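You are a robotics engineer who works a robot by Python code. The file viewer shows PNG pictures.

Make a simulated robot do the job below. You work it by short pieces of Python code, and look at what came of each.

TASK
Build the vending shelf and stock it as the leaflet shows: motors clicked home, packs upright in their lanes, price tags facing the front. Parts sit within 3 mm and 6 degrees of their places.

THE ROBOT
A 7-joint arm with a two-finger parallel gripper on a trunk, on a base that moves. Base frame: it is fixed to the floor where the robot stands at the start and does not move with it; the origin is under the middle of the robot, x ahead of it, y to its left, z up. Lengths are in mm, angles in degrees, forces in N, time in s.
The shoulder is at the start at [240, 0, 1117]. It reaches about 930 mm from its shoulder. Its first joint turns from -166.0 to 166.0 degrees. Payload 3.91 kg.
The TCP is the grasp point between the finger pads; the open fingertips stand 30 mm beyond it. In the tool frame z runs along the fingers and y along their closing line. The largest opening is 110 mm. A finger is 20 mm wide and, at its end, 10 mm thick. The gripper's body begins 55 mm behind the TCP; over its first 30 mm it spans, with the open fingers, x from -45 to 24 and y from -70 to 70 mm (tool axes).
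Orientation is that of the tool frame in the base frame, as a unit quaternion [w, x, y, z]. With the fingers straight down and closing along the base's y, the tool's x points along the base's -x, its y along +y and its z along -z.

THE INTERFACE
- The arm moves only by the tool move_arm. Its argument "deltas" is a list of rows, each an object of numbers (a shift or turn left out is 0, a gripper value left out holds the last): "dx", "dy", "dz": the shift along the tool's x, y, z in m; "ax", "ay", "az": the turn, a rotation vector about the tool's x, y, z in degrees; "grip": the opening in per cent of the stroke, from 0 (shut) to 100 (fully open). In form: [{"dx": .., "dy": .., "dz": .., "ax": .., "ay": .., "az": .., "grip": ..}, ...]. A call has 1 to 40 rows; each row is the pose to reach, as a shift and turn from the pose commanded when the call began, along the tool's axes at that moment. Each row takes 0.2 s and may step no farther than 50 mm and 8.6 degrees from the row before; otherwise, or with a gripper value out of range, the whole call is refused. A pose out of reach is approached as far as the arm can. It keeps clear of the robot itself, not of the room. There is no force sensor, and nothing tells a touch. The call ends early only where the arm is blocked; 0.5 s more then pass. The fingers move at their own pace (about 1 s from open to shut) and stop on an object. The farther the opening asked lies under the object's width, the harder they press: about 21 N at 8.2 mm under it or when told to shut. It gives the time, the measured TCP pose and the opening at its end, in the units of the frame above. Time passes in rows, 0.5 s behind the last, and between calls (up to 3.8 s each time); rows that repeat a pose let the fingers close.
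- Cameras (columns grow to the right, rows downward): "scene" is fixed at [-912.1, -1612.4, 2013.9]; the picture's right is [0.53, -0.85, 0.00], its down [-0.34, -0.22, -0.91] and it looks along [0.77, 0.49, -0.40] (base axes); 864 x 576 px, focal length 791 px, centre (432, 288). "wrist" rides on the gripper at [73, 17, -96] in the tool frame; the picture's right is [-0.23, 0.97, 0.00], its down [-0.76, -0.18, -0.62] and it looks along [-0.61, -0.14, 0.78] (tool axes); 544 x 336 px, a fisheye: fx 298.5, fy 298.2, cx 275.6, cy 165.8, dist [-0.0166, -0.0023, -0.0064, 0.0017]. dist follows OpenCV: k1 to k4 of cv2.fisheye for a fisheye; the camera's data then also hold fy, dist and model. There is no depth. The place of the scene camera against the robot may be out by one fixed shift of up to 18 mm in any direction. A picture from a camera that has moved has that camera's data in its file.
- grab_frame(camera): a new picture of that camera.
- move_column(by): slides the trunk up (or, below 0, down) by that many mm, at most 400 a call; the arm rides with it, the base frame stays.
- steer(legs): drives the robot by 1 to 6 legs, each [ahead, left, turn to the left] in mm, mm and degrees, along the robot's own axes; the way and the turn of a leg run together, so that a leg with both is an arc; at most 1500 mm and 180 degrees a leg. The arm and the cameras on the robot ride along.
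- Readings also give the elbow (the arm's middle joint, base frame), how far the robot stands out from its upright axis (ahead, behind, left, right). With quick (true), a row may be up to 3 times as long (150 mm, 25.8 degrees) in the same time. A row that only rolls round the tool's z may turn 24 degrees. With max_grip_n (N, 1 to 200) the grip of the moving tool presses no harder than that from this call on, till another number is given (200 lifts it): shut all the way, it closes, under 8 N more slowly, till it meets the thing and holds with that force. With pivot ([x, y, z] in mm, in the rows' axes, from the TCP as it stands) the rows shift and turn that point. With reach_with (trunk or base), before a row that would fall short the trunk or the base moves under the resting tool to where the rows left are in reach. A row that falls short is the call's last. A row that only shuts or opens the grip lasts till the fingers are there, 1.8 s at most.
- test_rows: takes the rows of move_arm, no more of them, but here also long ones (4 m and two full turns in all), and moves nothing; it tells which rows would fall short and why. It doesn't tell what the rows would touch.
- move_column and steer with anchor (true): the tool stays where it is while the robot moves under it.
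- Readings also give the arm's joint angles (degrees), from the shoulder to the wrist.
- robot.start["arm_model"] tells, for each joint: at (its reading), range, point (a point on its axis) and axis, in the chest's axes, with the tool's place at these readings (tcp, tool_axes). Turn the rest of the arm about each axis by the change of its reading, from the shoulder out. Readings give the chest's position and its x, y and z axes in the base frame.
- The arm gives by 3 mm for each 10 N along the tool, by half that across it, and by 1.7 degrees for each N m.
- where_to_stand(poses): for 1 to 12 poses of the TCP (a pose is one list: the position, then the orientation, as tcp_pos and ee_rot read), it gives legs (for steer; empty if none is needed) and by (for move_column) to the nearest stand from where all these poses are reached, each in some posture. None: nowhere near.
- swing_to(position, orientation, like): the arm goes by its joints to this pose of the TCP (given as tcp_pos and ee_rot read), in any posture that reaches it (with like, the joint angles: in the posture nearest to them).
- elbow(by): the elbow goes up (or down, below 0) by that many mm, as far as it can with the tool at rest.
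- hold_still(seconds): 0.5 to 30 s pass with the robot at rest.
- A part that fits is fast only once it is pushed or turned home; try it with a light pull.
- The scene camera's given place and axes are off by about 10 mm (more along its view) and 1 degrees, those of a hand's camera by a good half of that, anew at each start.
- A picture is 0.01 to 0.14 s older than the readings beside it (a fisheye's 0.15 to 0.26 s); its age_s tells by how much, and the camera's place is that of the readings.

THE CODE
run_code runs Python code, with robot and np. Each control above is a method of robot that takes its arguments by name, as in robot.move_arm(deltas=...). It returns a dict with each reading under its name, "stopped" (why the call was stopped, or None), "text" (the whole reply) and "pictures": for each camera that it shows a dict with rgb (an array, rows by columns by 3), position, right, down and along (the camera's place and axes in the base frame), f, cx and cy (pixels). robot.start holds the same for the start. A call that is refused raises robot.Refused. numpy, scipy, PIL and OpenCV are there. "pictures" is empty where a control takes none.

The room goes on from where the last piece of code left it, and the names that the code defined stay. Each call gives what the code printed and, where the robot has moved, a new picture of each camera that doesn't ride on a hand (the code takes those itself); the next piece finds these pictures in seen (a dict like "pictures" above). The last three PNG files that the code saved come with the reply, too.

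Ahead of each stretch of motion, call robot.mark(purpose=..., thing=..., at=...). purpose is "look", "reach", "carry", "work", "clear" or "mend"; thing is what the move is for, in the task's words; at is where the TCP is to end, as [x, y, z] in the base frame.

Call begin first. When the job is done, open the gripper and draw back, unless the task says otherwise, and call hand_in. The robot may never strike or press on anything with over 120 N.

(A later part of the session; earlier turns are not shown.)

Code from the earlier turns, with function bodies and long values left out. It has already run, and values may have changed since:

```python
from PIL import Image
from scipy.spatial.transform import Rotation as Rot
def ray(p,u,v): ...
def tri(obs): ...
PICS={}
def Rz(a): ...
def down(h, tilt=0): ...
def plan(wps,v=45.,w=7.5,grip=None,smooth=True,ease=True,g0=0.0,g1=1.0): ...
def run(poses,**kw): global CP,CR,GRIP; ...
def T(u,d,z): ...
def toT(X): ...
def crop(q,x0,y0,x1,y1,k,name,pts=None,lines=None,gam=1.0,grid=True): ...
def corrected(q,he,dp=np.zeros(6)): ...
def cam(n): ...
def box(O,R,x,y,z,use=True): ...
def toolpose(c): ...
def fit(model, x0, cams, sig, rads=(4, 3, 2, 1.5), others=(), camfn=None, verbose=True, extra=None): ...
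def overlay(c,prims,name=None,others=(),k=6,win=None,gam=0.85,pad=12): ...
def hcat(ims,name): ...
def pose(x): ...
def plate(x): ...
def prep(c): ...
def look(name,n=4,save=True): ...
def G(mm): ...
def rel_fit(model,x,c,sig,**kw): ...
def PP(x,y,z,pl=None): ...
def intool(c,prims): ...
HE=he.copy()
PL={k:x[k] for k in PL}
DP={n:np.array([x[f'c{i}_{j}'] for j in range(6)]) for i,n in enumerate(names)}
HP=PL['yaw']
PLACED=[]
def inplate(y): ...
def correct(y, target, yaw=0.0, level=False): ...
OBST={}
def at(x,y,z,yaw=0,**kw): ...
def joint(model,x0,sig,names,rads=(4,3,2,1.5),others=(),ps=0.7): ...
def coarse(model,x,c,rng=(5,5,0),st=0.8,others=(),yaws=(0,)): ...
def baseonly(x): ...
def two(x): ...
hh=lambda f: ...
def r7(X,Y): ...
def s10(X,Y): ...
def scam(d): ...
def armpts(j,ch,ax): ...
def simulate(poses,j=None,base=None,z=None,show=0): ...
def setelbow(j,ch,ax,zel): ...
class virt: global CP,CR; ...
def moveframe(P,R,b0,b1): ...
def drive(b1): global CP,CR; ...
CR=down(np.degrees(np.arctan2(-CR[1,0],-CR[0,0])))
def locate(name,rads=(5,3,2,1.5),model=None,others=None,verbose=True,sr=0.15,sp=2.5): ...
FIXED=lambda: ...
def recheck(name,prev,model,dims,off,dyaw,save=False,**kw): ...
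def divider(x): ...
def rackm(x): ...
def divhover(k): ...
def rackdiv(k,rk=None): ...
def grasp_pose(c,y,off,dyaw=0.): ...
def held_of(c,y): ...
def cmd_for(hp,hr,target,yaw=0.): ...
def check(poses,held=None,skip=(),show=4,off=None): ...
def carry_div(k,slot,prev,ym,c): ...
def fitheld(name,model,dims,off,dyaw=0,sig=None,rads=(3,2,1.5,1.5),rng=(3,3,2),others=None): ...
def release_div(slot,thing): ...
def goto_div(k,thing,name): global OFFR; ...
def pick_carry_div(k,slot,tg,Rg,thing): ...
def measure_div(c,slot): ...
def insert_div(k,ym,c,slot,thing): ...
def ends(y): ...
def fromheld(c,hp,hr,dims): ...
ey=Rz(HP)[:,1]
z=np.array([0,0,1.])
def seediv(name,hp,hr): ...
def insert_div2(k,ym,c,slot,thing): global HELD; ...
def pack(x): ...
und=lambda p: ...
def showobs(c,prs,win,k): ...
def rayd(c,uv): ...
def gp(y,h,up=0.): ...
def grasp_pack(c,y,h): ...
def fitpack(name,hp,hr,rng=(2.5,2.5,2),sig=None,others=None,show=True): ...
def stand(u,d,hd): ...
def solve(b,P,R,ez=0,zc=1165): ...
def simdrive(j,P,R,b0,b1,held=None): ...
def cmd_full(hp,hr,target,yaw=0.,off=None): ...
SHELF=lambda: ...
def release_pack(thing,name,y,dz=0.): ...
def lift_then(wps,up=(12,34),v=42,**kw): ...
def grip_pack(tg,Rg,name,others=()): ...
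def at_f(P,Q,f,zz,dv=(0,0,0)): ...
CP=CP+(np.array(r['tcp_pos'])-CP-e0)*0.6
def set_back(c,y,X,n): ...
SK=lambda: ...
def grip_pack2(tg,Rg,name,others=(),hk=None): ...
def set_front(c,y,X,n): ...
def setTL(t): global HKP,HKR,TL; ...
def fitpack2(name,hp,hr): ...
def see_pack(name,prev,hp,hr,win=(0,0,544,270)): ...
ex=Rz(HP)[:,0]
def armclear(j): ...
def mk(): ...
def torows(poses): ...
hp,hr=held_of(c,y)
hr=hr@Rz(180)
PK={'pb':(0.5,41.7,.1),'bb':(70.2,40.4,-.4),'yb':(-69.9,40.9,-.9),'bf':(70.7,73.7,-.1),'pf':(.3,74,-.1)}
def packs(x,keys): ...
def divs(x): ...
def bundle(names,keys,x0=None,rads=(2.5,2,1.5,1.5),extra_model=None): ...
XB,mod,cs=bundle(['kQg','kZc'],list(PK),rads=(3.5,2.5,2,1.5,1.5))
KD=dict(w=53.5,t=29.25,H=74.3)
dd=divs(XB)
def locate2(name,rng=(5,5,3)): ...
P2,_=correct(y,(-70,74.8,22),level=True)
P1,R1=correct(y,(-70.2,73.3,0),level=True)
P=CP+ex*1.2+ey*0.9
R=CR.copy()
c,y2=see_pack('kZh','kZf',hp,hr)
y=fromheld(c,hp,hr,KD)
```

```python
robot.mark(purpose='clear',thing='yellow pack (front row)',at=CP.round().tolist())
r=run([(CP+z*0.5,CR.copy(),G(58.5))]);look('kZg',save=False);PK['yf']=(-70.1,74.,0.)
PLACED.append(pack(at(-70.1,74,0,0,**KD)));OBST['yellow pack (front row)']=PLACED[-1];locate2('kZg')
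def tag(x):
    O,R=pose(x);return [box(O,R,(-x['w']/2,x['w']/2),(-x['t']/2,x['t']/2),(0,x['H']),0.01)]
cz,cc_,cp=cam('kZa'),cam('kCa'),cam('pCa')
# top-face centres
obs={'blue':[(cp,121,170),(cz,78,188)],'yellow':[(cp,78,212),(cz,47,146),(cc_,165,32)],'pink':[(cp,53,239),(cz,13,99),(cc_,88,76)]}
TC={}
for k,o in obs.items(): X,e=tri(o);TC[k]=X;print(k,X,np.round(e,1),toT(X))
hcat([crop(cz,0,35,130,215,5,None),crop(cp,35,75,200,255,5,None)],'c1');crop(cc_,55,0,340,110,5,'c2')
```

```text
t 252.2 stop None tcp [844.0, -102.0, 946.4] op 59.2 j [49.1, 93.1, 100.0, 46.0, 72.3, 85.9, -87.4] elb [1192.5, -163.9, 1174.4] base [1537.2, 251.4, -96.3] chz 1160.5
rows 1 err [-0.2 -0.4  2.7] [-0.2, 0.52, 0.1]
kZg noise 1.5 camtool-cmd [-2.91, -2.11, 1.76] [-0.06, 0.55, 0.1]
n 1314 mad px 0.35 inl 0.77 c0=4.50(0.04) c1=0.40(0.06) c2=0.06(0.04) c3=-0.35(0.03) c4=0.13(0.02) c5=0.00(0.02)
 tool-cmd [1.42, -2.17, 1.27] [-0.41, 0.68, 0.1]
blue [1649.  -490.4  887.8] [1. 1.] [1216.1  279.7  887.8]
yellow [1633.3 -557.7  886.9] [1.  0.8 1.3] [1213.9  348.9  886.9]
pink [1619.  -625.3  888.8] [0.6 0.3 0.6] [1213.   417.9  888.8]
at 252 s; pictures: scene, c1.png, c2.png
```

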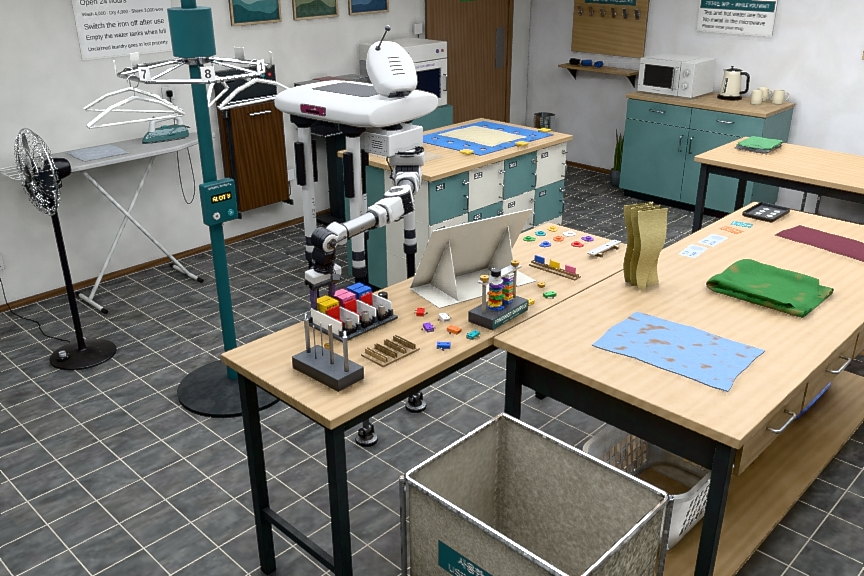

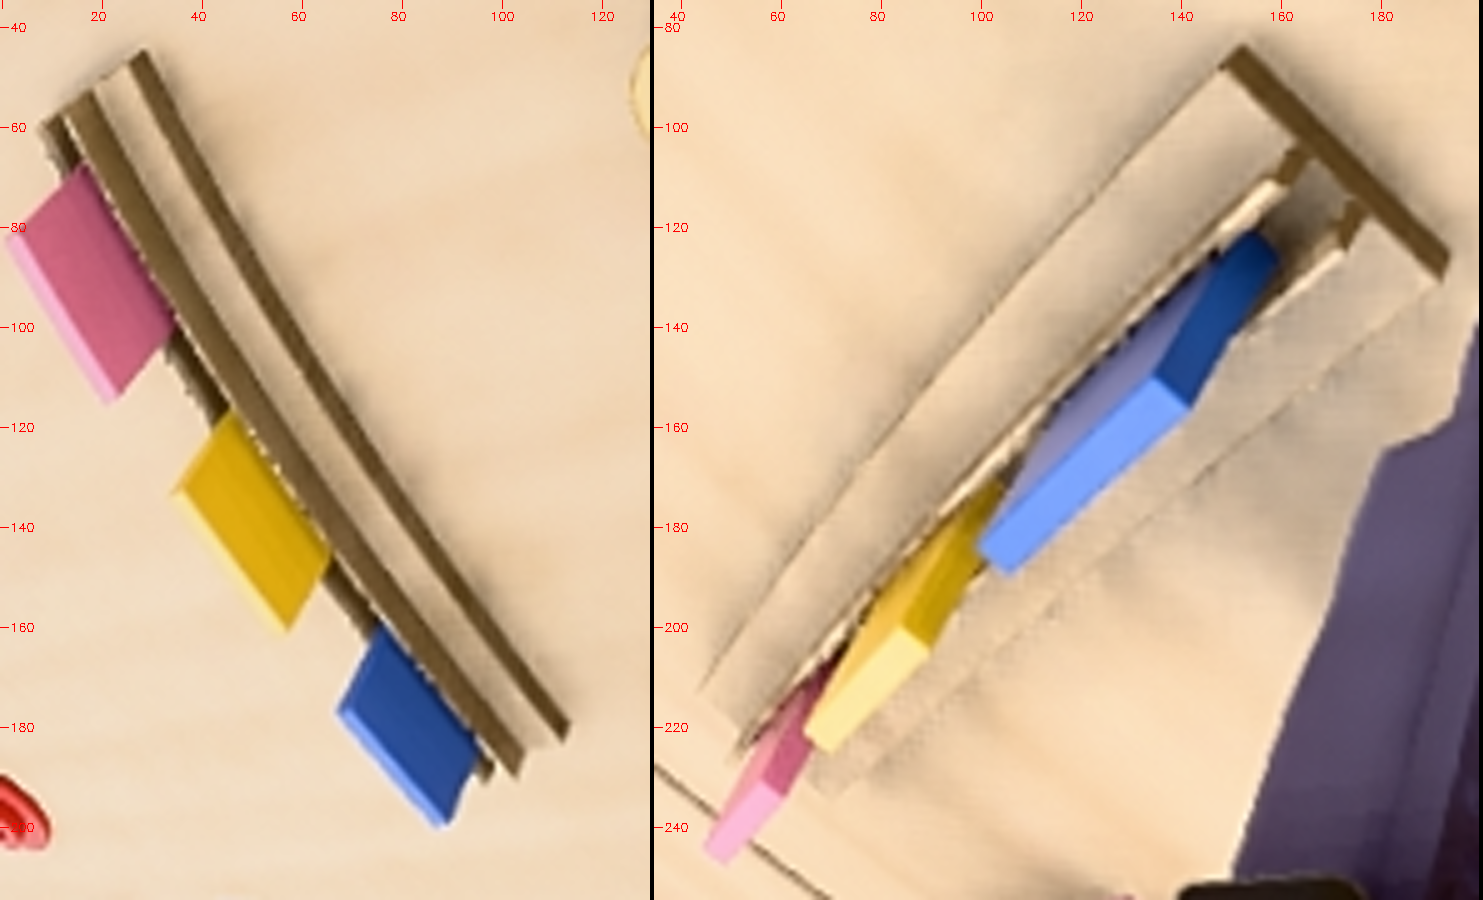

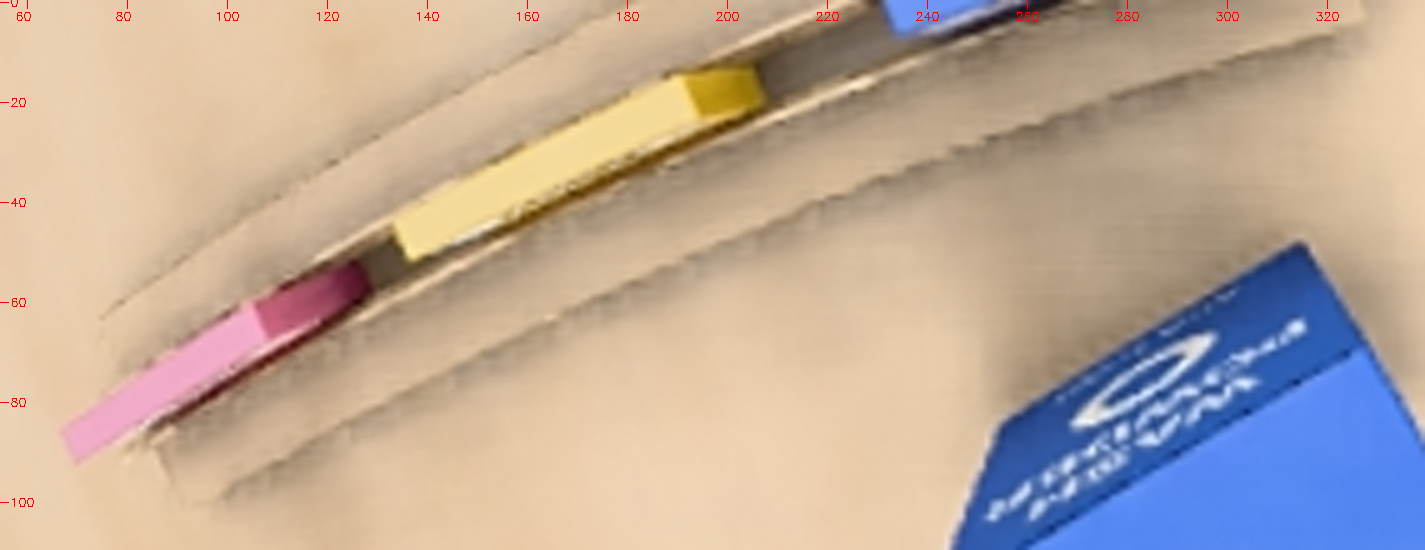

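```python
TK=['blue','yellow','pink']
def tagrack(x):
    O=np.array([x['x'],x['y'],848.5]);R=Rz(x['yaw']);o=[]
    for i,k in enumerate(TK):
        Ok=O+R@np.array([(i-1)*x['p']+x[f'dx{i}'],x[f'dy{i}'],x['hb']]);o+=tag(dict(x=Ok[0],y=Ok[1],z=Ok[2],yaw=x['yaw'],rx=x[f'rx{i}'],w=x['w'],t=x['t'],H=x['H']))
    o.append(box(O,R,(-x['L'],x['L']),(-x['W'],x['W']),(0,x['hb']),0.01))
    for sg in(-1,1): o.append(box(O,R,(-x['Lf'],x['Lf']),(sg*x['g'],sg*(x['g']+x['tf'])),(x['hb'],x['hf']),0.01))
    return o
x0=dict(x=1633.6,y=-557.8,yaw=-102.5,p=69.,hb=6.,w=43.,t=6.,H=33.,L=104.,W=20.,Lf=102.,g=4.,tf=2.5,hf=16.)
for i in range(3): x0.update({f'dx{i}':0.,f'dy{i}':0.,f'rx{i}':0.})
sig=dict(x=2,y=2,yaw=1,p=1,hb=1.5,w=2,t=1,H=2,L=4,W=3,Lf=4,g=1,tf=1,hf=3)
for i in range(3): sig.update({f'dx{i}':.5,f'dy{i}':.4,f'rx{i}':1.5})
TR,cs=joint(tagrack,x0,sig,['kZa','kZa2','pCa','pCb','kCa'],rads=(5,4,3,2,1.5,1.5),ps=1.2)
hcat([overlay(cs[0],tagrack(TR),None,k=5),overlay(cs[2],tagrack(TR),None,k=5)],'c1');overlay(cs[4],tagrack(TR),'c2',k=5)
```

```text
{'x': 1633.88, 'y': -557.27, 'yaw': -101.89, 'p': 69.87, 'hb': 6.91, 'w': 43.82, 't': 6.02, 'H': 35.12, 'L': 104.1, 'W': 19.07, 'Lf': 105.22, 'g': 5.02, 'tf': -0.01, 'hf': 18.6, 'dx0': -0.15, 'dy0': -0.4, 'rx0': -0.95, 'dx1': 0.15, 'dy1': -0.33, 'rx1': -0.68, 'dx2': 0.07, 'dy2': -0.43, 'rx2': -0.67}
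at 252 s; pictures: c1.png, c2.png
```

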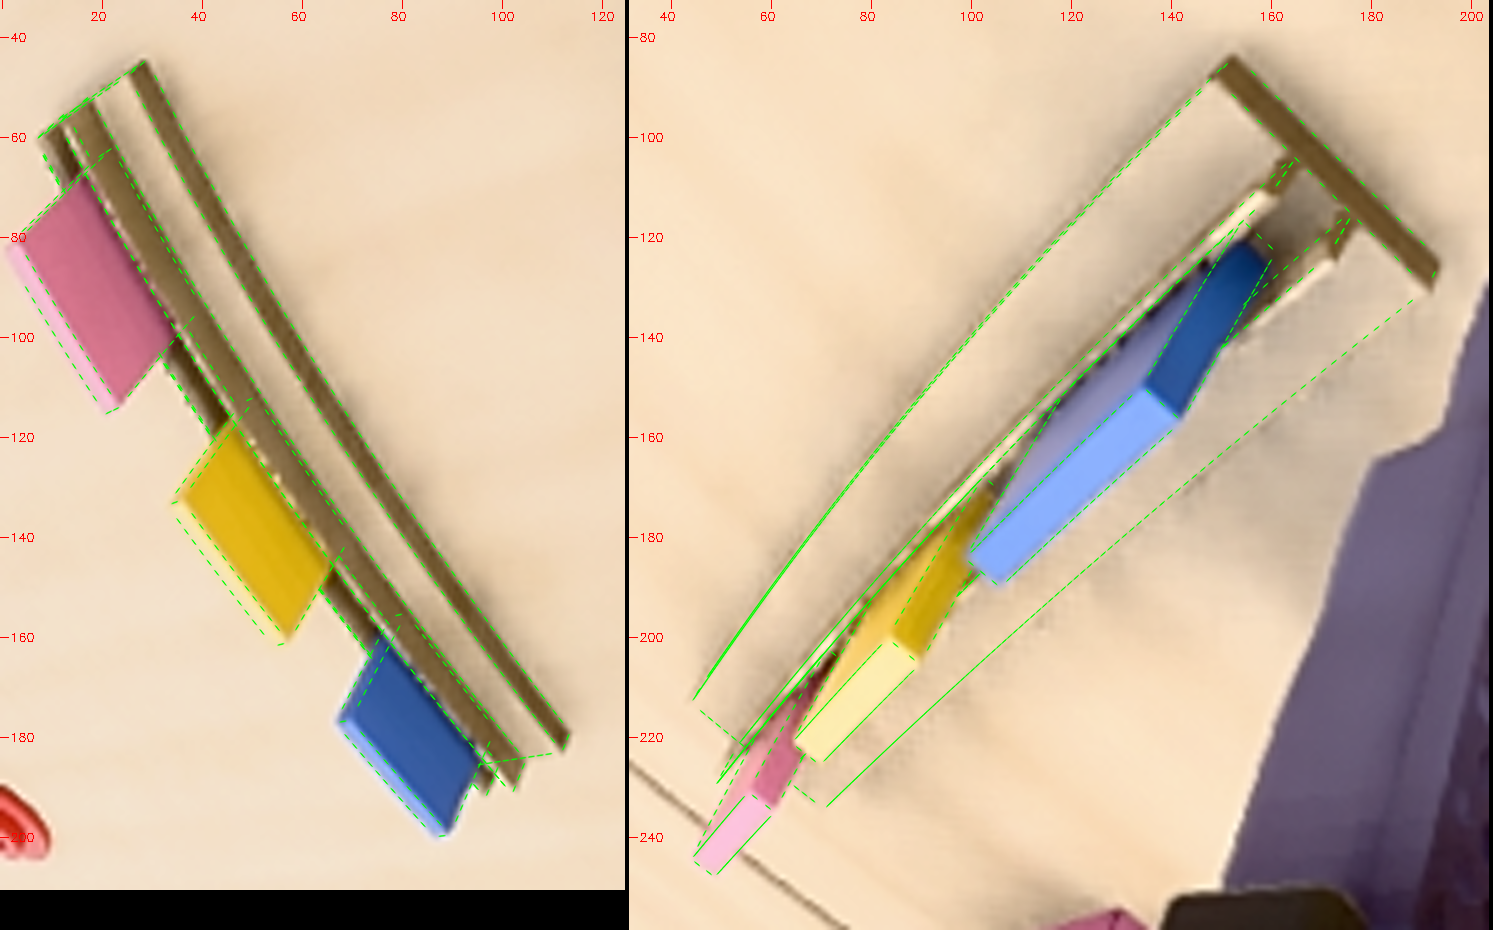

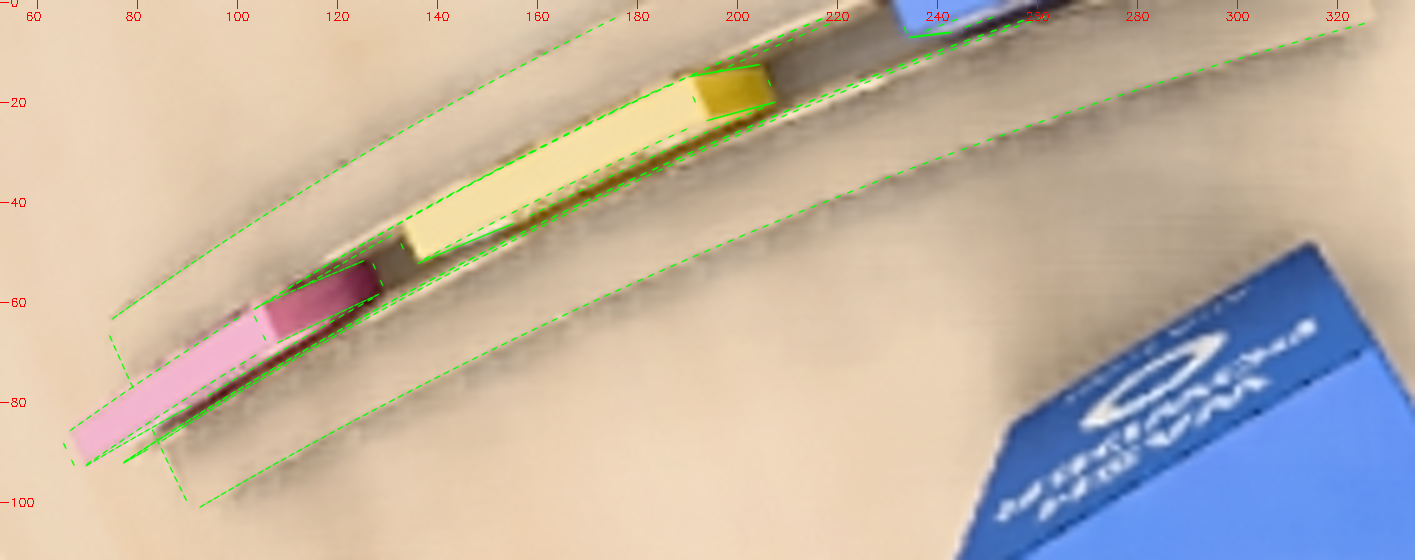

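```python
TD_=dict(w=43.8,t=6.0,H=35.0)
def tagpose(x,i):
    O=np.array([x['x'],x['y'],x.get('z',848.5)])+Rz(x['yaw'])@np.array([(i-1)*x['p']+x[f'dx{i}'],x[f'dy{i}'],x['hb']]);return dict(TD_,x=O[0],y=O[1],z=O[2],yaw=x['yaw'])
TR.update(g=3.6,tf=2.5,hf=19.)
OBST.pop('tags');OBST['tagrack']=tagrack(TR)[3:]
for i in range(3): OBST['T'+TK[i]]=tag(tagpose(TR,i))
TT=4
def gt(y,h,up=0.):
    R=down(h,TT);o,_=pose(y);return o+[0,0,35-13.5+up]-R@np.array([-4,0,30.]),R
def goto_tag(i,name,h0):
    y=tagpose(TR,i);h=TR['yaw']+270;hov,Rh=gt(y,h,26);hov=hov-np.array([-1,0,-1]);P=CP.copy();u0=toT(P)[0];f=lambda a:h0+(h-h0)*a
    mid=T(1225,150,1010) if i==0 else T(1255,190,1010)
    wp=[(T(u0+25,toT(P)[1]-3,1010),down(f(.06),TT)),(T(700,55,1015),down(f(.35),TT)),(T(950,108,1020),down(f(.6),TT)),(mid,down(f(.88),TT)),(at_f(hov,mid,.1,hov[2]+35),down(f(.99),TT)),(hov,Rh)]
    pa=lift_then(wp,v=46,w=8.4,grip=G(56),g0=0.1,g1=0.4)
    d=check(pa,show=3);d2=check(pa[3:],skip=SK()+['T'+TK[i],'tagrack']);simulate(pa)
    t=robot.test_rows(deltas=torows(pa));print(len(pa),t['text'][:300])
    if d<0.8 or d2<20 or 'every row' not in t['text']: return None
    robot.mark(purpose='reach',thing=TK[i]+' price tag',at=(hov-z*26).round().tolist());r=run(pa);return look(name)
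OFF=np.array([1.4,-2.2,1.3]);c=goto_tag(0,'tBa',78)
```

```text
clear [(('yellow pack (front row)', 'fing'), (1.6, 0)), (('pink pack (front row)', 'fing'), (3.5, 0)), (('pink pack (back row)', 'fing'), (7.6, 0))]
clear [(('leaflet', 'body'), (7.9, 7)), (('Tyellow', 'fing'), (17.1, 23)), (('leaflet', 'fing'), (35.3, 10)), (('Tpink', 'fing'), (79.8, 23))]
arm clear (68, 'leaflet', 26) err 0.0 jmin [ -94.3   93.9   83.7   45.7   69.7   74.2 -138.3] jmax [ 49.1 110.9 100.1 140.6  79.6  88.9 -87.4]
27 every row is in reach
at 252 s; pictures: scene
```

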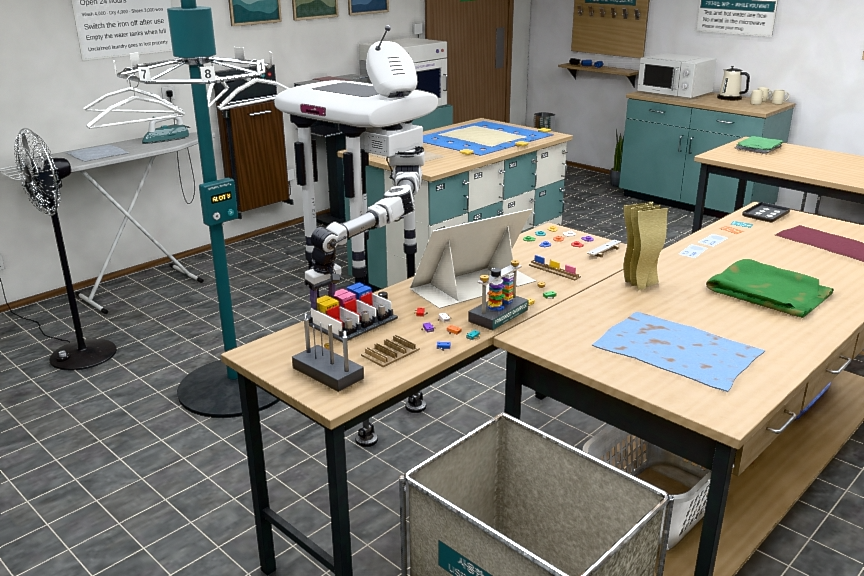

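```python
def goto_tag(i,name,h0,up=(12,34),fr=(.05,.35,.6,.88)):
    y=tagpose(TR,i);h=TR['yaw']+270;hov,Rh=gt(y,h,26);hov=hov-np.array([-1,0,-1]);P=CP.copy();u0=toT(P)[0];f=lambda a:h0+(h-h0)*a
    mid=T(1225,160,1030) if i==0 else T(1255,200,1030)
    wp=[(T(u0+25,toT(P)[1]-3,1015),down(f(fr[0]),TT)),(T(700,45,1062),down(f(fr[1]),TT)),(T(950,102,1068),down(f(fr[2]),TT)),(mid,down(f(fr[3]),TT)),(at_f(hov,mid,.1,hov[2]+35),down(f(.99),TT)),(hov,Rh)]
    pa=lift_then(wp,up=up,v=46,w=8.4,grip=G(56),g0=0.1,g1=0.4)
    d=check(pa,show=3);d2=check(pa[3:],skip=SK()+['T'+k for k in TK]+['tagrack']);simulate(pa)
    t=robot.test_rows(deltas=torows(pa));print(len(pa),t['text'][:300])
    if d<0.8 or d2<20 or 'every row' not in t['text']: return None
    robot.mark(purpose='reach',thing=TK[i]+' price tag',at=(hov-z*26).round().tolist());r=run(pa);return look(name)
c=goto_tag(0,'tBa',78)
```

```text
clear [(('yellow pack (front row)', 'fing'), (1.6, 0)), (('pink pack (front row)', 'fing'), (3.5, 0)), (('pink pack (back row)', 'fing'), (7.6, 0))]
clear [(('leaflet', 'body'), (36.7, 7)), (('leaflet', 'fing'), (66.5, 10)), (('timer', 'body'), (175.6, 0)), (('fins', 'body'), (198.0, 0))]
arm clear (68, 'leaflet', 26) err 0.0 jmin [ -92.6   91.8   73.8   45.7   62.8   79.1 -138.6] jmax [ 49.1 112.5  99.7 139.6  85.   92.5 -87.4]
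27 every row is in reach
t 258.1 stop None tcp [1655.4, -486.8, 931.0] op 56.2 j [-72.6, 86.3, 90.9, 97.2, 89.9, 88.1, -108.9] elb [1823.3, -161.6, 1140.2] base [1537.2, 251.4, -96.3] chz 1164.8
rows 27 err [ 0.5  3.1 -2.6] [-0.06, 0.15, -0.05]
tBa noise 2.6 camtool-cmd [0.16, -0.6, -2.98] [-0.07, 0.33, -0.18]
at 258 s; pictures: scene, w.png
```

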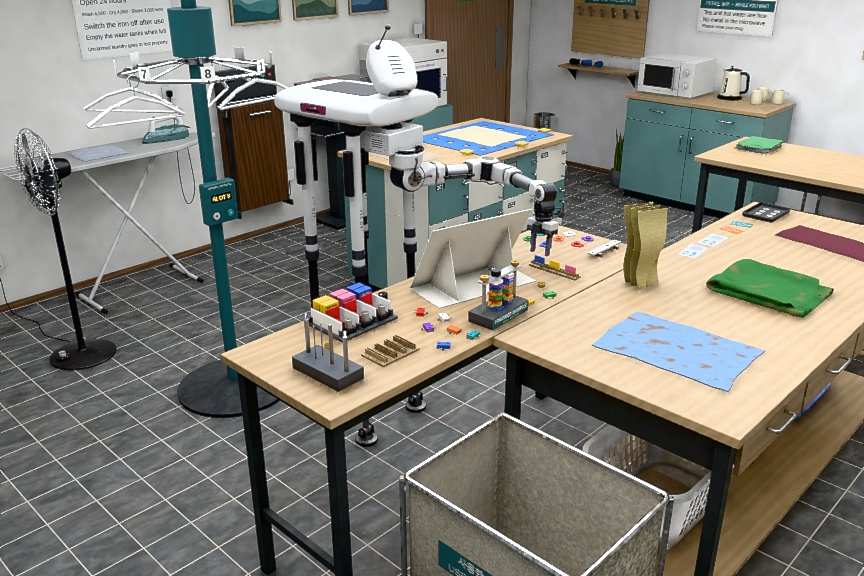

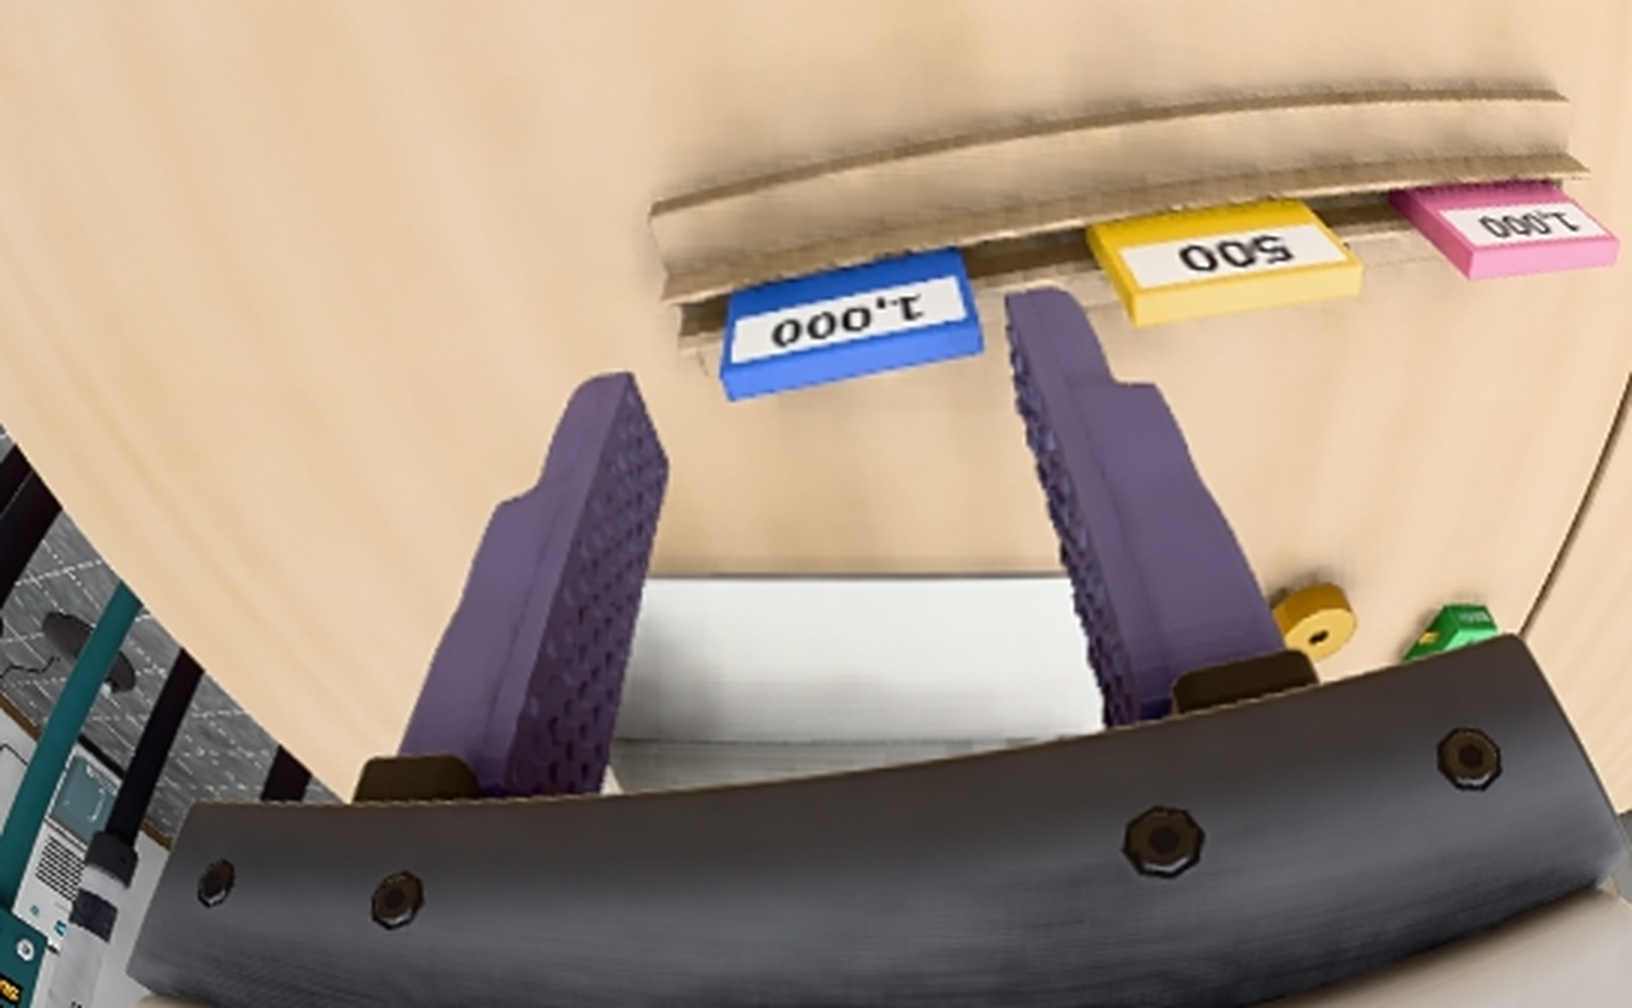

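```python
def tagrack(x):
    O=np.array([x['x'],x['y'],x.get('z',848.5)]);R=Rz(x['yaw']);o=[]
    for i,k in enumerate(TK):
        if k in GONE: continue
        Ok=O+R@np.array([(i-1)*x['p']+x[f'dx{i}'],x[f'dy{i}'],x['hb']]);o+=tag(dict(x=Ok[0],y=Ok[1],z=Ok[2],yaw=x['yaw'],rx=x[f'rx{i}'],w=x['w'],t=x['t'],H=x['H']))
    o.append(box(O,R,(-x['L'],x['L']),(-x['W'],x['W']),(0,x['hb']),0.01))
    for sg in(-1,1): o.append(box(O,R,(-x['Lf'],x['Lf']),(sg*x['g'],sg*(x['g']+x['tf'])),(x['hb'],x['hf']),False))
    return o
GONE=[]
xr=coarse(tagrack,dict(TR,z=848.5),c,(6,6,3),0.7,yaws=(-1,-.5,0,.5,1))
xr=fit(tagrack,xr,[c],dict(x=2,y=2,z=2,yaw=1,w=1,t=.5,H=1,p=.5,hb=.5,W=1,L=2,**{f'{a}{i}':s for i in range(3) for a,s in(('dx',.3),('dy',.3),('rx',1))}),rads=(2.5,2,1.5))
overlay(c,tagrack(xr),'c1',k=5);print(tagpose(xr,0))
```

```text
n 583 mad px 0.09 inl 0.99 x=1632.88(0.53) y=-560.69(0.25) z=848.40(0.93) yaw=-102.01(0.02) w=43.86(0.26) t=6.02(0.07) H=34.28(0.40) p=69.70(0.39) hb=6.77(0.10) W=19.62(0.14) L=104.29(0.61) dx0=-0.04(0.25) dy0=-0.40(0.24) rx0=-0.73(0.45) dx1=-0.06(0.15) dy1=-0.34(0.22) rx1=-0.45(0.38) dx2=0.12(0.26) dy2=-0.38(0.22) rx2=-0.37(0.38)
{'w': 43.8, 't': 6.0, 'H': 35.0, 'x': np.float64(1646.997898147253), 'y': np.float64(-492.39928011192745), 'z': np.float64(855.1649263762632), 'yaw': -102.01178040354415}
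at 258 s; pictures: c1.png
```

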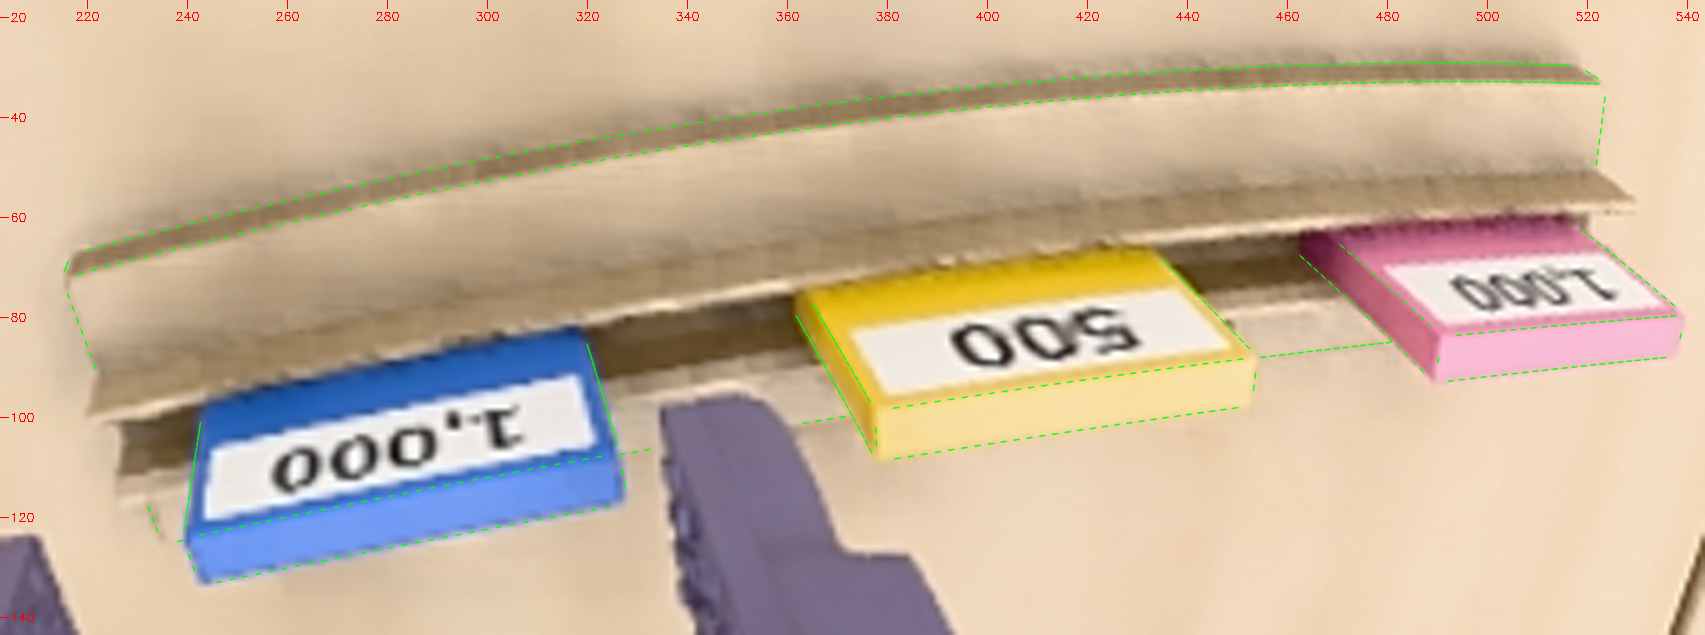

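```python
TR=dict(xr,z=848.5);TD_=dict(w=43.9,t=6.0,H=34.3)
def gt(y,h,up=0.):
    R=down(h,TT);o,_=pose(y);return o+[0,0,TD_['H']-13.5+up]-R@np.array([-4,0,30.]),R
def grip_tag(c,xr,i,name):
    y=tagpose(xr,i);P,R=toolpose(c);Pn,Rn=gt(y,y['yaw']+270);E=R@CR.T;tg,Rg=CP+(Pn-P),E.T@Rn;print('move',tg-CP)
    r=run([(tg+z*17,Rg,None),(tg+z*7,Rg,None),(tg,Rg,G(53)),(tg,Rg,G(34))]);c=look(name)
    hp=Rn.T@(pose(y)[0]-Pn);hr=Rn.T@Rz(y['yaw']+90)
    x=fromheld(c,hp,hr@Rz(0),TD_);GONE.append(TK[i]);oth=tagrack(xr);OBST.pop('T'+TK[i],None)
    return r,c,x,oth
def grip_tag(c,xr,i,name):
    y=tagpose(xr,i);y['yaw']+=0;P,R=toolpose(c);Pn,Rn=gt(y,y['yaw']+270);E=R@CR.T;tg,Rg=CP+(Pn-P),E.T@Rn;print('move',tg-CP)
    r=run([(tg+z*17,Rg,None),(tg+z*7,Rg,None),(tg,Rg,G(53)),(tg,Rg,G(34))]);c=look(name,save=False)
    hp=Rn.T@(pose(y)[0]-Pn);hr=Rn.T@Rz(y['yaw'])   # tag's +y is the label side
    GONE.append(TK[i]);OBST.pop('T'+TK[i],None);oth=tagrack(dict(xr,hf=21.))
    x=coarse(tag,fromheld(c,hp,hr,TD_),c,(3,3,2.5),0.4,others=oth)
    y=rel_fit(tag,x,c,dict(x=2,y=2,z=2,yaw=1,rx=1,ry=.7),rads=(2,1.5,1.5),others=oth);PICS[name]['held']=intool(c,tag(y));print(hp)
    overlay(c,tag(y),'c1',k=7,pad=25);return (r,)+held_of(c,y)
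print(Rz(TR['yaw'])[:,1])
r,hp,hr=grip_tag(c,xr,0,'tBb')
```

```text
[ 1.  -0.2  0. ]
move [ -2.1  -3.1 -25. ]
t 259.7 stop None tcp [1651.8, -491.2, 905.8] op 43.2 j [-71.9, 84.6, 92.9, 96.3, 91.8, 86.2, -109.2] elb [1821.2, -164.6, 1129.7] base [1537.2, 251.4, -96.3] chz 1164.8
rows 4 err [-1.   1.9 -2.8] [-0.22, 0.61, 0.35]
tBb noise 6.4 camtool-cmd [0.19, 1.88, -1.97] [-0.17, 0.56, 0.16]
n 86 mad px 0.31 inl 0.66 x=1650.25(0.86) y=-491.71(0.67) z=859.69(1.10) yaw=-100.16(0.38) rx=-1.74(0.59) ry=0.84(0.39)
 in tool frame [0.89, 0.95, 47.0]
[-2.5 -0.  50.7]
at 260 s; pictures: scene, c1.png
```

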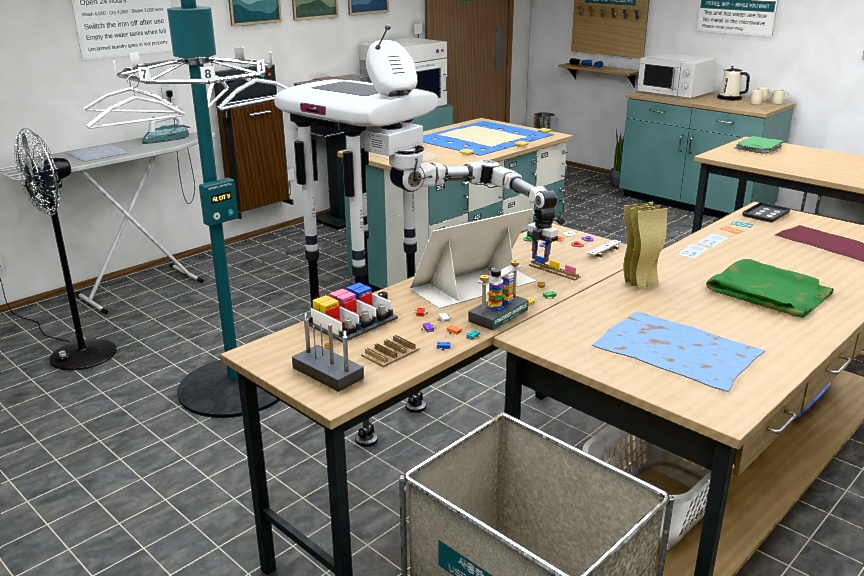

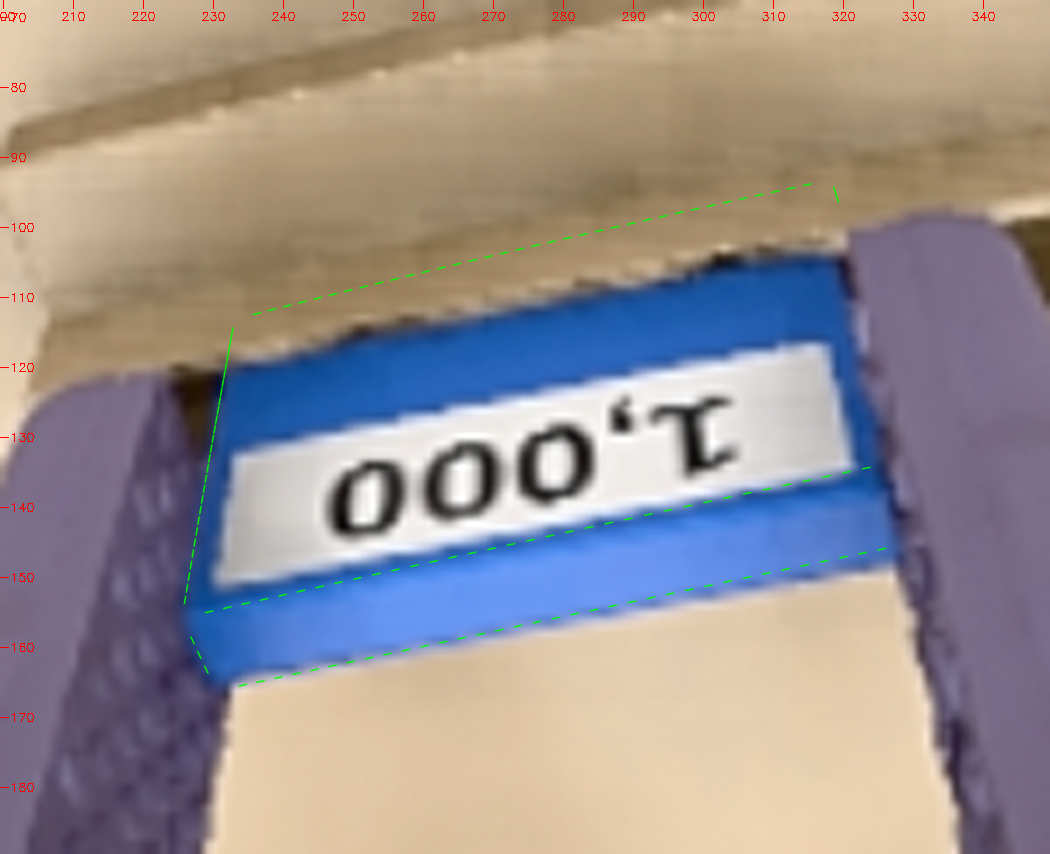

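```python
LB=dict(lw=19.7,l0=18.,l1=32.)
def tag(x):
    O,R=pose(x);L=dict(LB,**{k:x[k] for k in LB if k in x})
    return [box(O,R,(-x['w']/2,x['w']/2),(-x['t']/2,x['t']/2),(0,x['H']),0.01),box(O,R,(-L['lw'],L['lw']),(x['t']/2,x['t']/2+0.05),(L['l0'],L['l1']),0.01)]
def tagrack(x):
    O=np.array([x['x'],x['y'],x.get('z',848.5)]);R=Rz(x['yaw']);o=[]
    for i,k in enumerate(TK):
        if k in GONE: continue
        Ok=O+R@np.array([(i-1)*x['p']+x[f'dx{i}'],x[f'dy{i}'],x['hb']]);o+=tag(dict({q:x[q] for q in LB if q in x},x=Ok[0],y=Ok[1],z=Ok[2],yaw=x['yaw'],rx=x[f'rx{i}'],w=x['w'],t=x['t'],H=x['H']))
    o.append(box(O,R,(-x['L'],x['L']),(-x['W'],x['W']),(0,x['hb']),0.01))
    for sg in(-1,1): o.append(box(O,R,(-x['Lf'],x['Lf']),(sg*x['g'],sg*(x['g']+x['tf'])),(x['hb'],x['hf']),False))
    return o
ca=prep(cam('tBa'));GONE=[];o,R=pose(dict(tagpose(xr,0),rx=xr['rx0']))
for uv in[(244.3,105.7),(243.2,121),(321.8,105.6),(318.5,91.4)]:
    d=ray(ca,*uv);s=(o+R[:,1]*3-ca['position'])@R[:,1]/(d@R[:,1]);print((R.T@(ca['position']+d*s-o)).round(1))
xr2=fit(tagrack,dict(xr,**LB),[ca],dict(x=1,y=1,z=.5,yaw=.5,w=.3,t=.3,H=.5,lw=1,l0=2,l1=2,**{f'{a}{i}':s for i in range(3) for a,s in(('dx',.3),('dy',.3),('rx',1))}),rads=(2,1.5,1.2))
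overlay(ca,tagrack(xr2),'c1',k=5);GONE=['blue']
```

```text
[-20.5   3.   16.8]
[-19.9   3.   32.1]
[19.9  3.  32.2]
[20.2  3.  17.5]
n 871 mad px 0.08 inl 1.0 x=1632.89(0.09) y=-560.72(0.11) z=848.43(0.21) yaw=-102.02(0.02) w=43.86(0.09) t=6.03(0.06) H=34.23(0.26) lw=19.97(0.05) l0=17.73(0.24) l1=31.95(0.26) dx0=-0.07(0.13) dy0=-0.21(0.17) rx0=-0.31(0.31) dx1=-0.08(0.13) dy1=-0.37(0.16) rx1=-0.53(0.29) dx2=0.17(0.21) dy2=-0.42(0.16) rx2=-0.43(0.30)
at 260 s; pictures: c1.png
```

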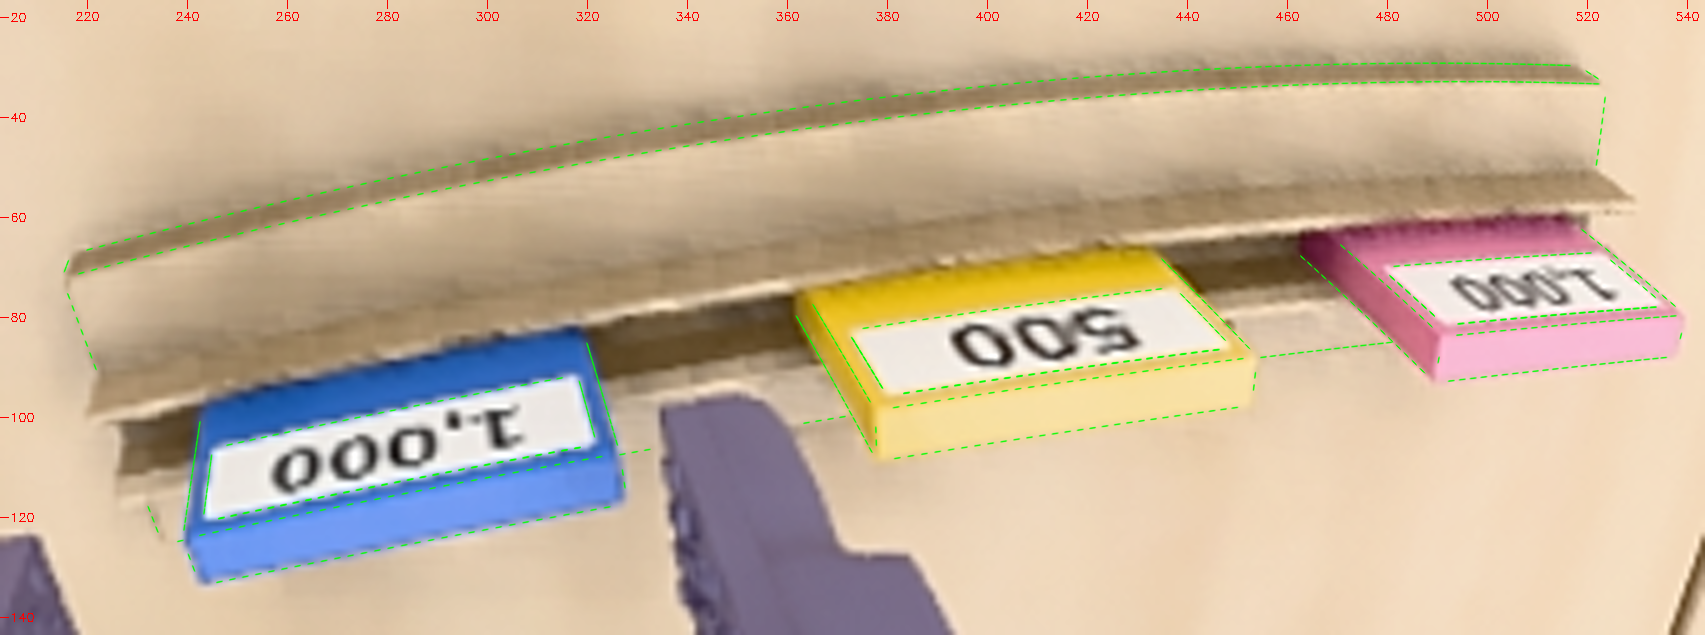

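```python
LB=dict(lw=19.97,l0=17.73,l1=31.95);TD_=dict(w=43.9,t=6.0,H=34.23)
HT=np.array([-2.5,0,50.7]);HTR=down(270,TT).T
def fit_inrack(name,xr):
    q=dict(PICS[name]);q['held']=None;c=prep(corrected(q,HE))
    xq=coarse(tagrack,xr,c,(4,4,3),0.6);xq=fit(tagrack,xq,[c],dict(x=2,y=2,z=2,yaw=.5),rads=(2,1.5));oth=tagrack(dict(xq,hf=21.))
    x=coarse(tag,fromheld(c,HT,HTR,TD_),c,(3,3,3),0.4,others=oth)
    y=rel_fit(tag,x,c,dict(x=2,y=2,z=2,yaw=1,rx=1,ry=.7),rads=(2,1.5,1.5),others=oth);PICS[name]['held']=intool(c,tag(y))
    overlay(c,tag(y),'c1',k=7,pad=25,others=oth);return held_of(c,y)
hp,hr=fit_inrack('tBb',xr)
def carry_tag(i,X,hp,hr,prev,zz=22.):
    R=Rz(HP)@hr.T;tg=PP(X,101.2,zz)-R@hp-OFF;Rg=Rz(-0.25)@R
    P=CP.copy();h0=TR['yaw']+270;f=lambda a:h0+(-102-h0)*a;mid=T(1225,160,1030) if i==0 else T(1255,200,1030);u1=toT(tg)[0]
    wp=[(at_f(P,mid,.08,P[2]+62),down(f(.02),TT)),(mid,down(f(.17),TT)),(T(950,102,1068),down(f(.48),TT)),(T(700,35,1050),down(f(.76),TT)),(at_f(tg,T(700,35,0),.1,tg[2]+62,ey*14),down(f(.98),TT)),(tg+z*22+ey*3,Rg),(tg,Rg)]
    pa=lift_then(wp,up=(10,28),v=46,w=8.45)
    d=check(pa[1:],PICS[prev]['held'],skip=['tagrack'],show=4);d2=check(pa[2:],PICS[prev]['held'],skip=SK()+['T'+k for k in TK]+['tagrack']);simulate(pa)
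    return pa,tg,d,d2
OFF=np.array([3.3,1.2,1.2]);pa,tg,d,d2=carry_tag(0,70,hp,hr,'tBb');print(len(pa))
```

```text
n 726 mad px 0.11 inl 0.98 x=1634.20(0.04) y=-557.53(0.03) z=850.01(0.06) yaw=-101.94(0.01)
n 195 mad px 0.16 inl 0.91 x=1647.90(0.14) y=-490.22(0.19) z=856.73(0.24) yaw=-101.94(0.30) rx=-0.55(0.22) ry=-0.09(0.37)
 in tool frame [-1.49, -0.04, 50.14]
clear [(('div105', 'fing'), (4.6, 34)), (('div35', 'fing'), (4.6, 34)), (('blue pack (front row)', 'fing'), (5.5, 34)), (('shelf', 'held'), (6.3, 34))]
clear [(('leaflet', 'body'), (43.8, 3)), (('leaflet', 'fing'), (73.1, 20)), (('leaflet', 'held'), (74.4, 23)), (('example', 'body'), (244.3, 14))]
arm clear (28, 'leaflet', 35) err 0.0 jmin [ -89.6   85.7   71.6   95.9   69.    87.3 -109.2] jmax [ 24.6  98.2  92.1 139.1  95.8 101.3  64.6]
36
at 260 s; pictures: c1.png
```

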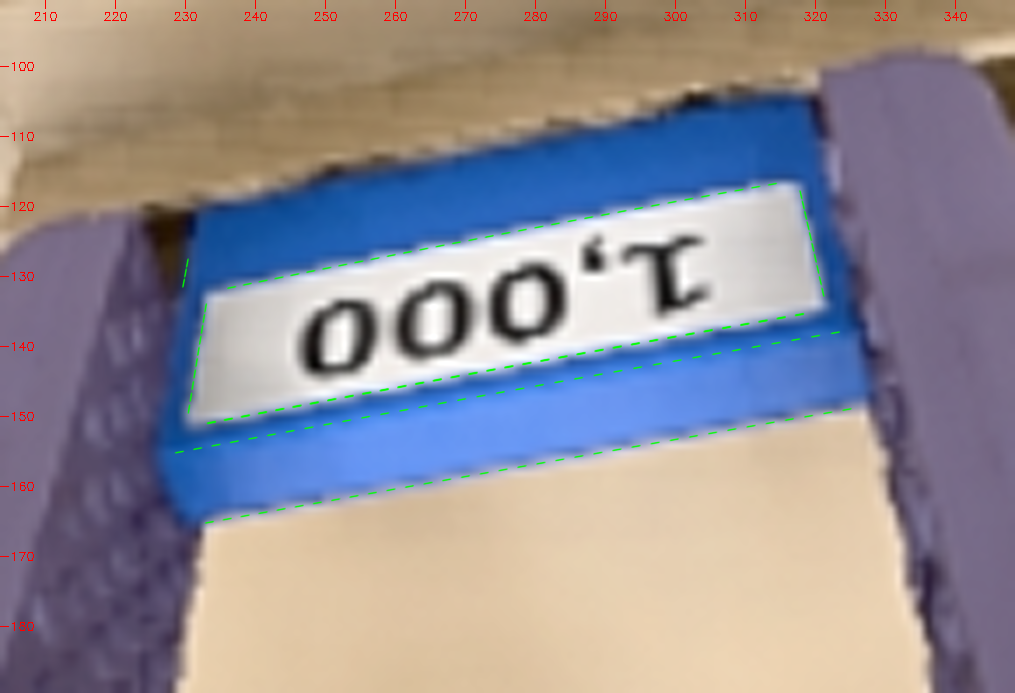

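```python
OFF=np.array([3.3,0.2,1.2]);pa,tg,d,d2=carry_tag(0,70,hp,hr,'tBb',zz=22.5)
def see_tag(name,prev,hp,hr,sig=None):
    look(name,save=False);PICS[name]['held']=PICS[prev]['held'];locate2(name)
    q=dict(PICS[name]);q['held']=None;c=prep(corrected(q,HE,DP[name]));x=fromheld(c,hp,hr,TD_);print('rigid',[a.round(2).tolist() for a in inplate(x)])
    y=rel_fit(tag,x,c,sig or dict(x=1,y=1,z=1,yaw=.7,rx=1.5,ry=.5),rads=(2.5,1.5,1.5),others=plate(PL)[1:]);PICS[name]['held']=intool(c,tag(y))
    p,e=inplate(y);print(' in plate',p.round(2).tolist(),e.round(2).tolist())
    overlay(c,SHELF()+tag(y),'c1',k=6,win=(150,50,410,210));return c,y
t=robot.test_rows(deltas=torows(pa));print(t['text'][:300])
if d>3 and d2>20 and 'every row' in t['text']:
    robot.mark(purpose='carry',thing='blue price tag',at=(tg-z*22).round().tolist());r=run(pa);c,y=see_tag('tBc','tBb',hp,hr)
    Image.fromarray(PICS['tBc']['rgb']).resize((1632,1008),Image.LANCZOS).save('w.png')
```

```text
clear [(('div105', 'fing'), (4.6, 34)), (('div35', 'fing'), (4.6, 34)), (('blue pack (front row)', 'fing'), (5.5, 34)), (('shelf', 'held'), (6.8, 34))]
clear [(('leaflet', 'body'), (43.9, 3)), (('leaflet', 'fing'), (72.2, 20)), (('leaflet', 'held'), (73.5, 23)), (('example', 'body'), (243.5, 14))]
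arm clear (28, 'leaflet', 35) err 0.0 jmin [ -89.6   85.7   71.6   95.9   69.    87.3 -109.2] jmax [ 24.7  98.2  92.1 139.1  95.8 101.3  64.5]
every row is in reach
t 267.5 stop None tcp [986.3, -98.5, 934.3] op 43.2 j [24.7, 92.1, 95.1, 97.1, 92.4, 86.2, 63.8] elb [1294.1, -277.8, 1171.9] base [1537.2, 251.4, -96.3] chz 1161.2
rows 36 err [-0.2  0.6  2. ] [-0.38, 0.36, 0.01]
tBc noise 5.1 camtool-cmd [0.33, 0.57, 2.28] [-0.42, 0.52, 0.03]
n 1008 mad px 0.28 inl 0.8 c0=1.58(0.09) c1=-0.84(0.10) c2=-1.02(0.07) c3=-0.12(0.04) c4=0.20(0.03) c5=-0.10(0.02)
 tool-cmd [1.5, -0.39, 1.53] [-0.54, 0.72, -0.07]
rigid [[67.82, 99.66, 22.89], [-0.33, 0.59, -0.68]]
n 231 mad px 0.21 inl 0.87 x=986.00(0.13) y=-105.06(0.12) z=884.32(0.22) yaw=-12.73(0.20) rx=-2.30(0.12) ry=1.07(0.24)
 in tool frame [-2.12, -0.27, 49.86]
 in plate [67.59, 99.05, 23.23] [-0.68, 1.07, -2.3]
at 267 s; pictures: scene, c1.png, w.png
```

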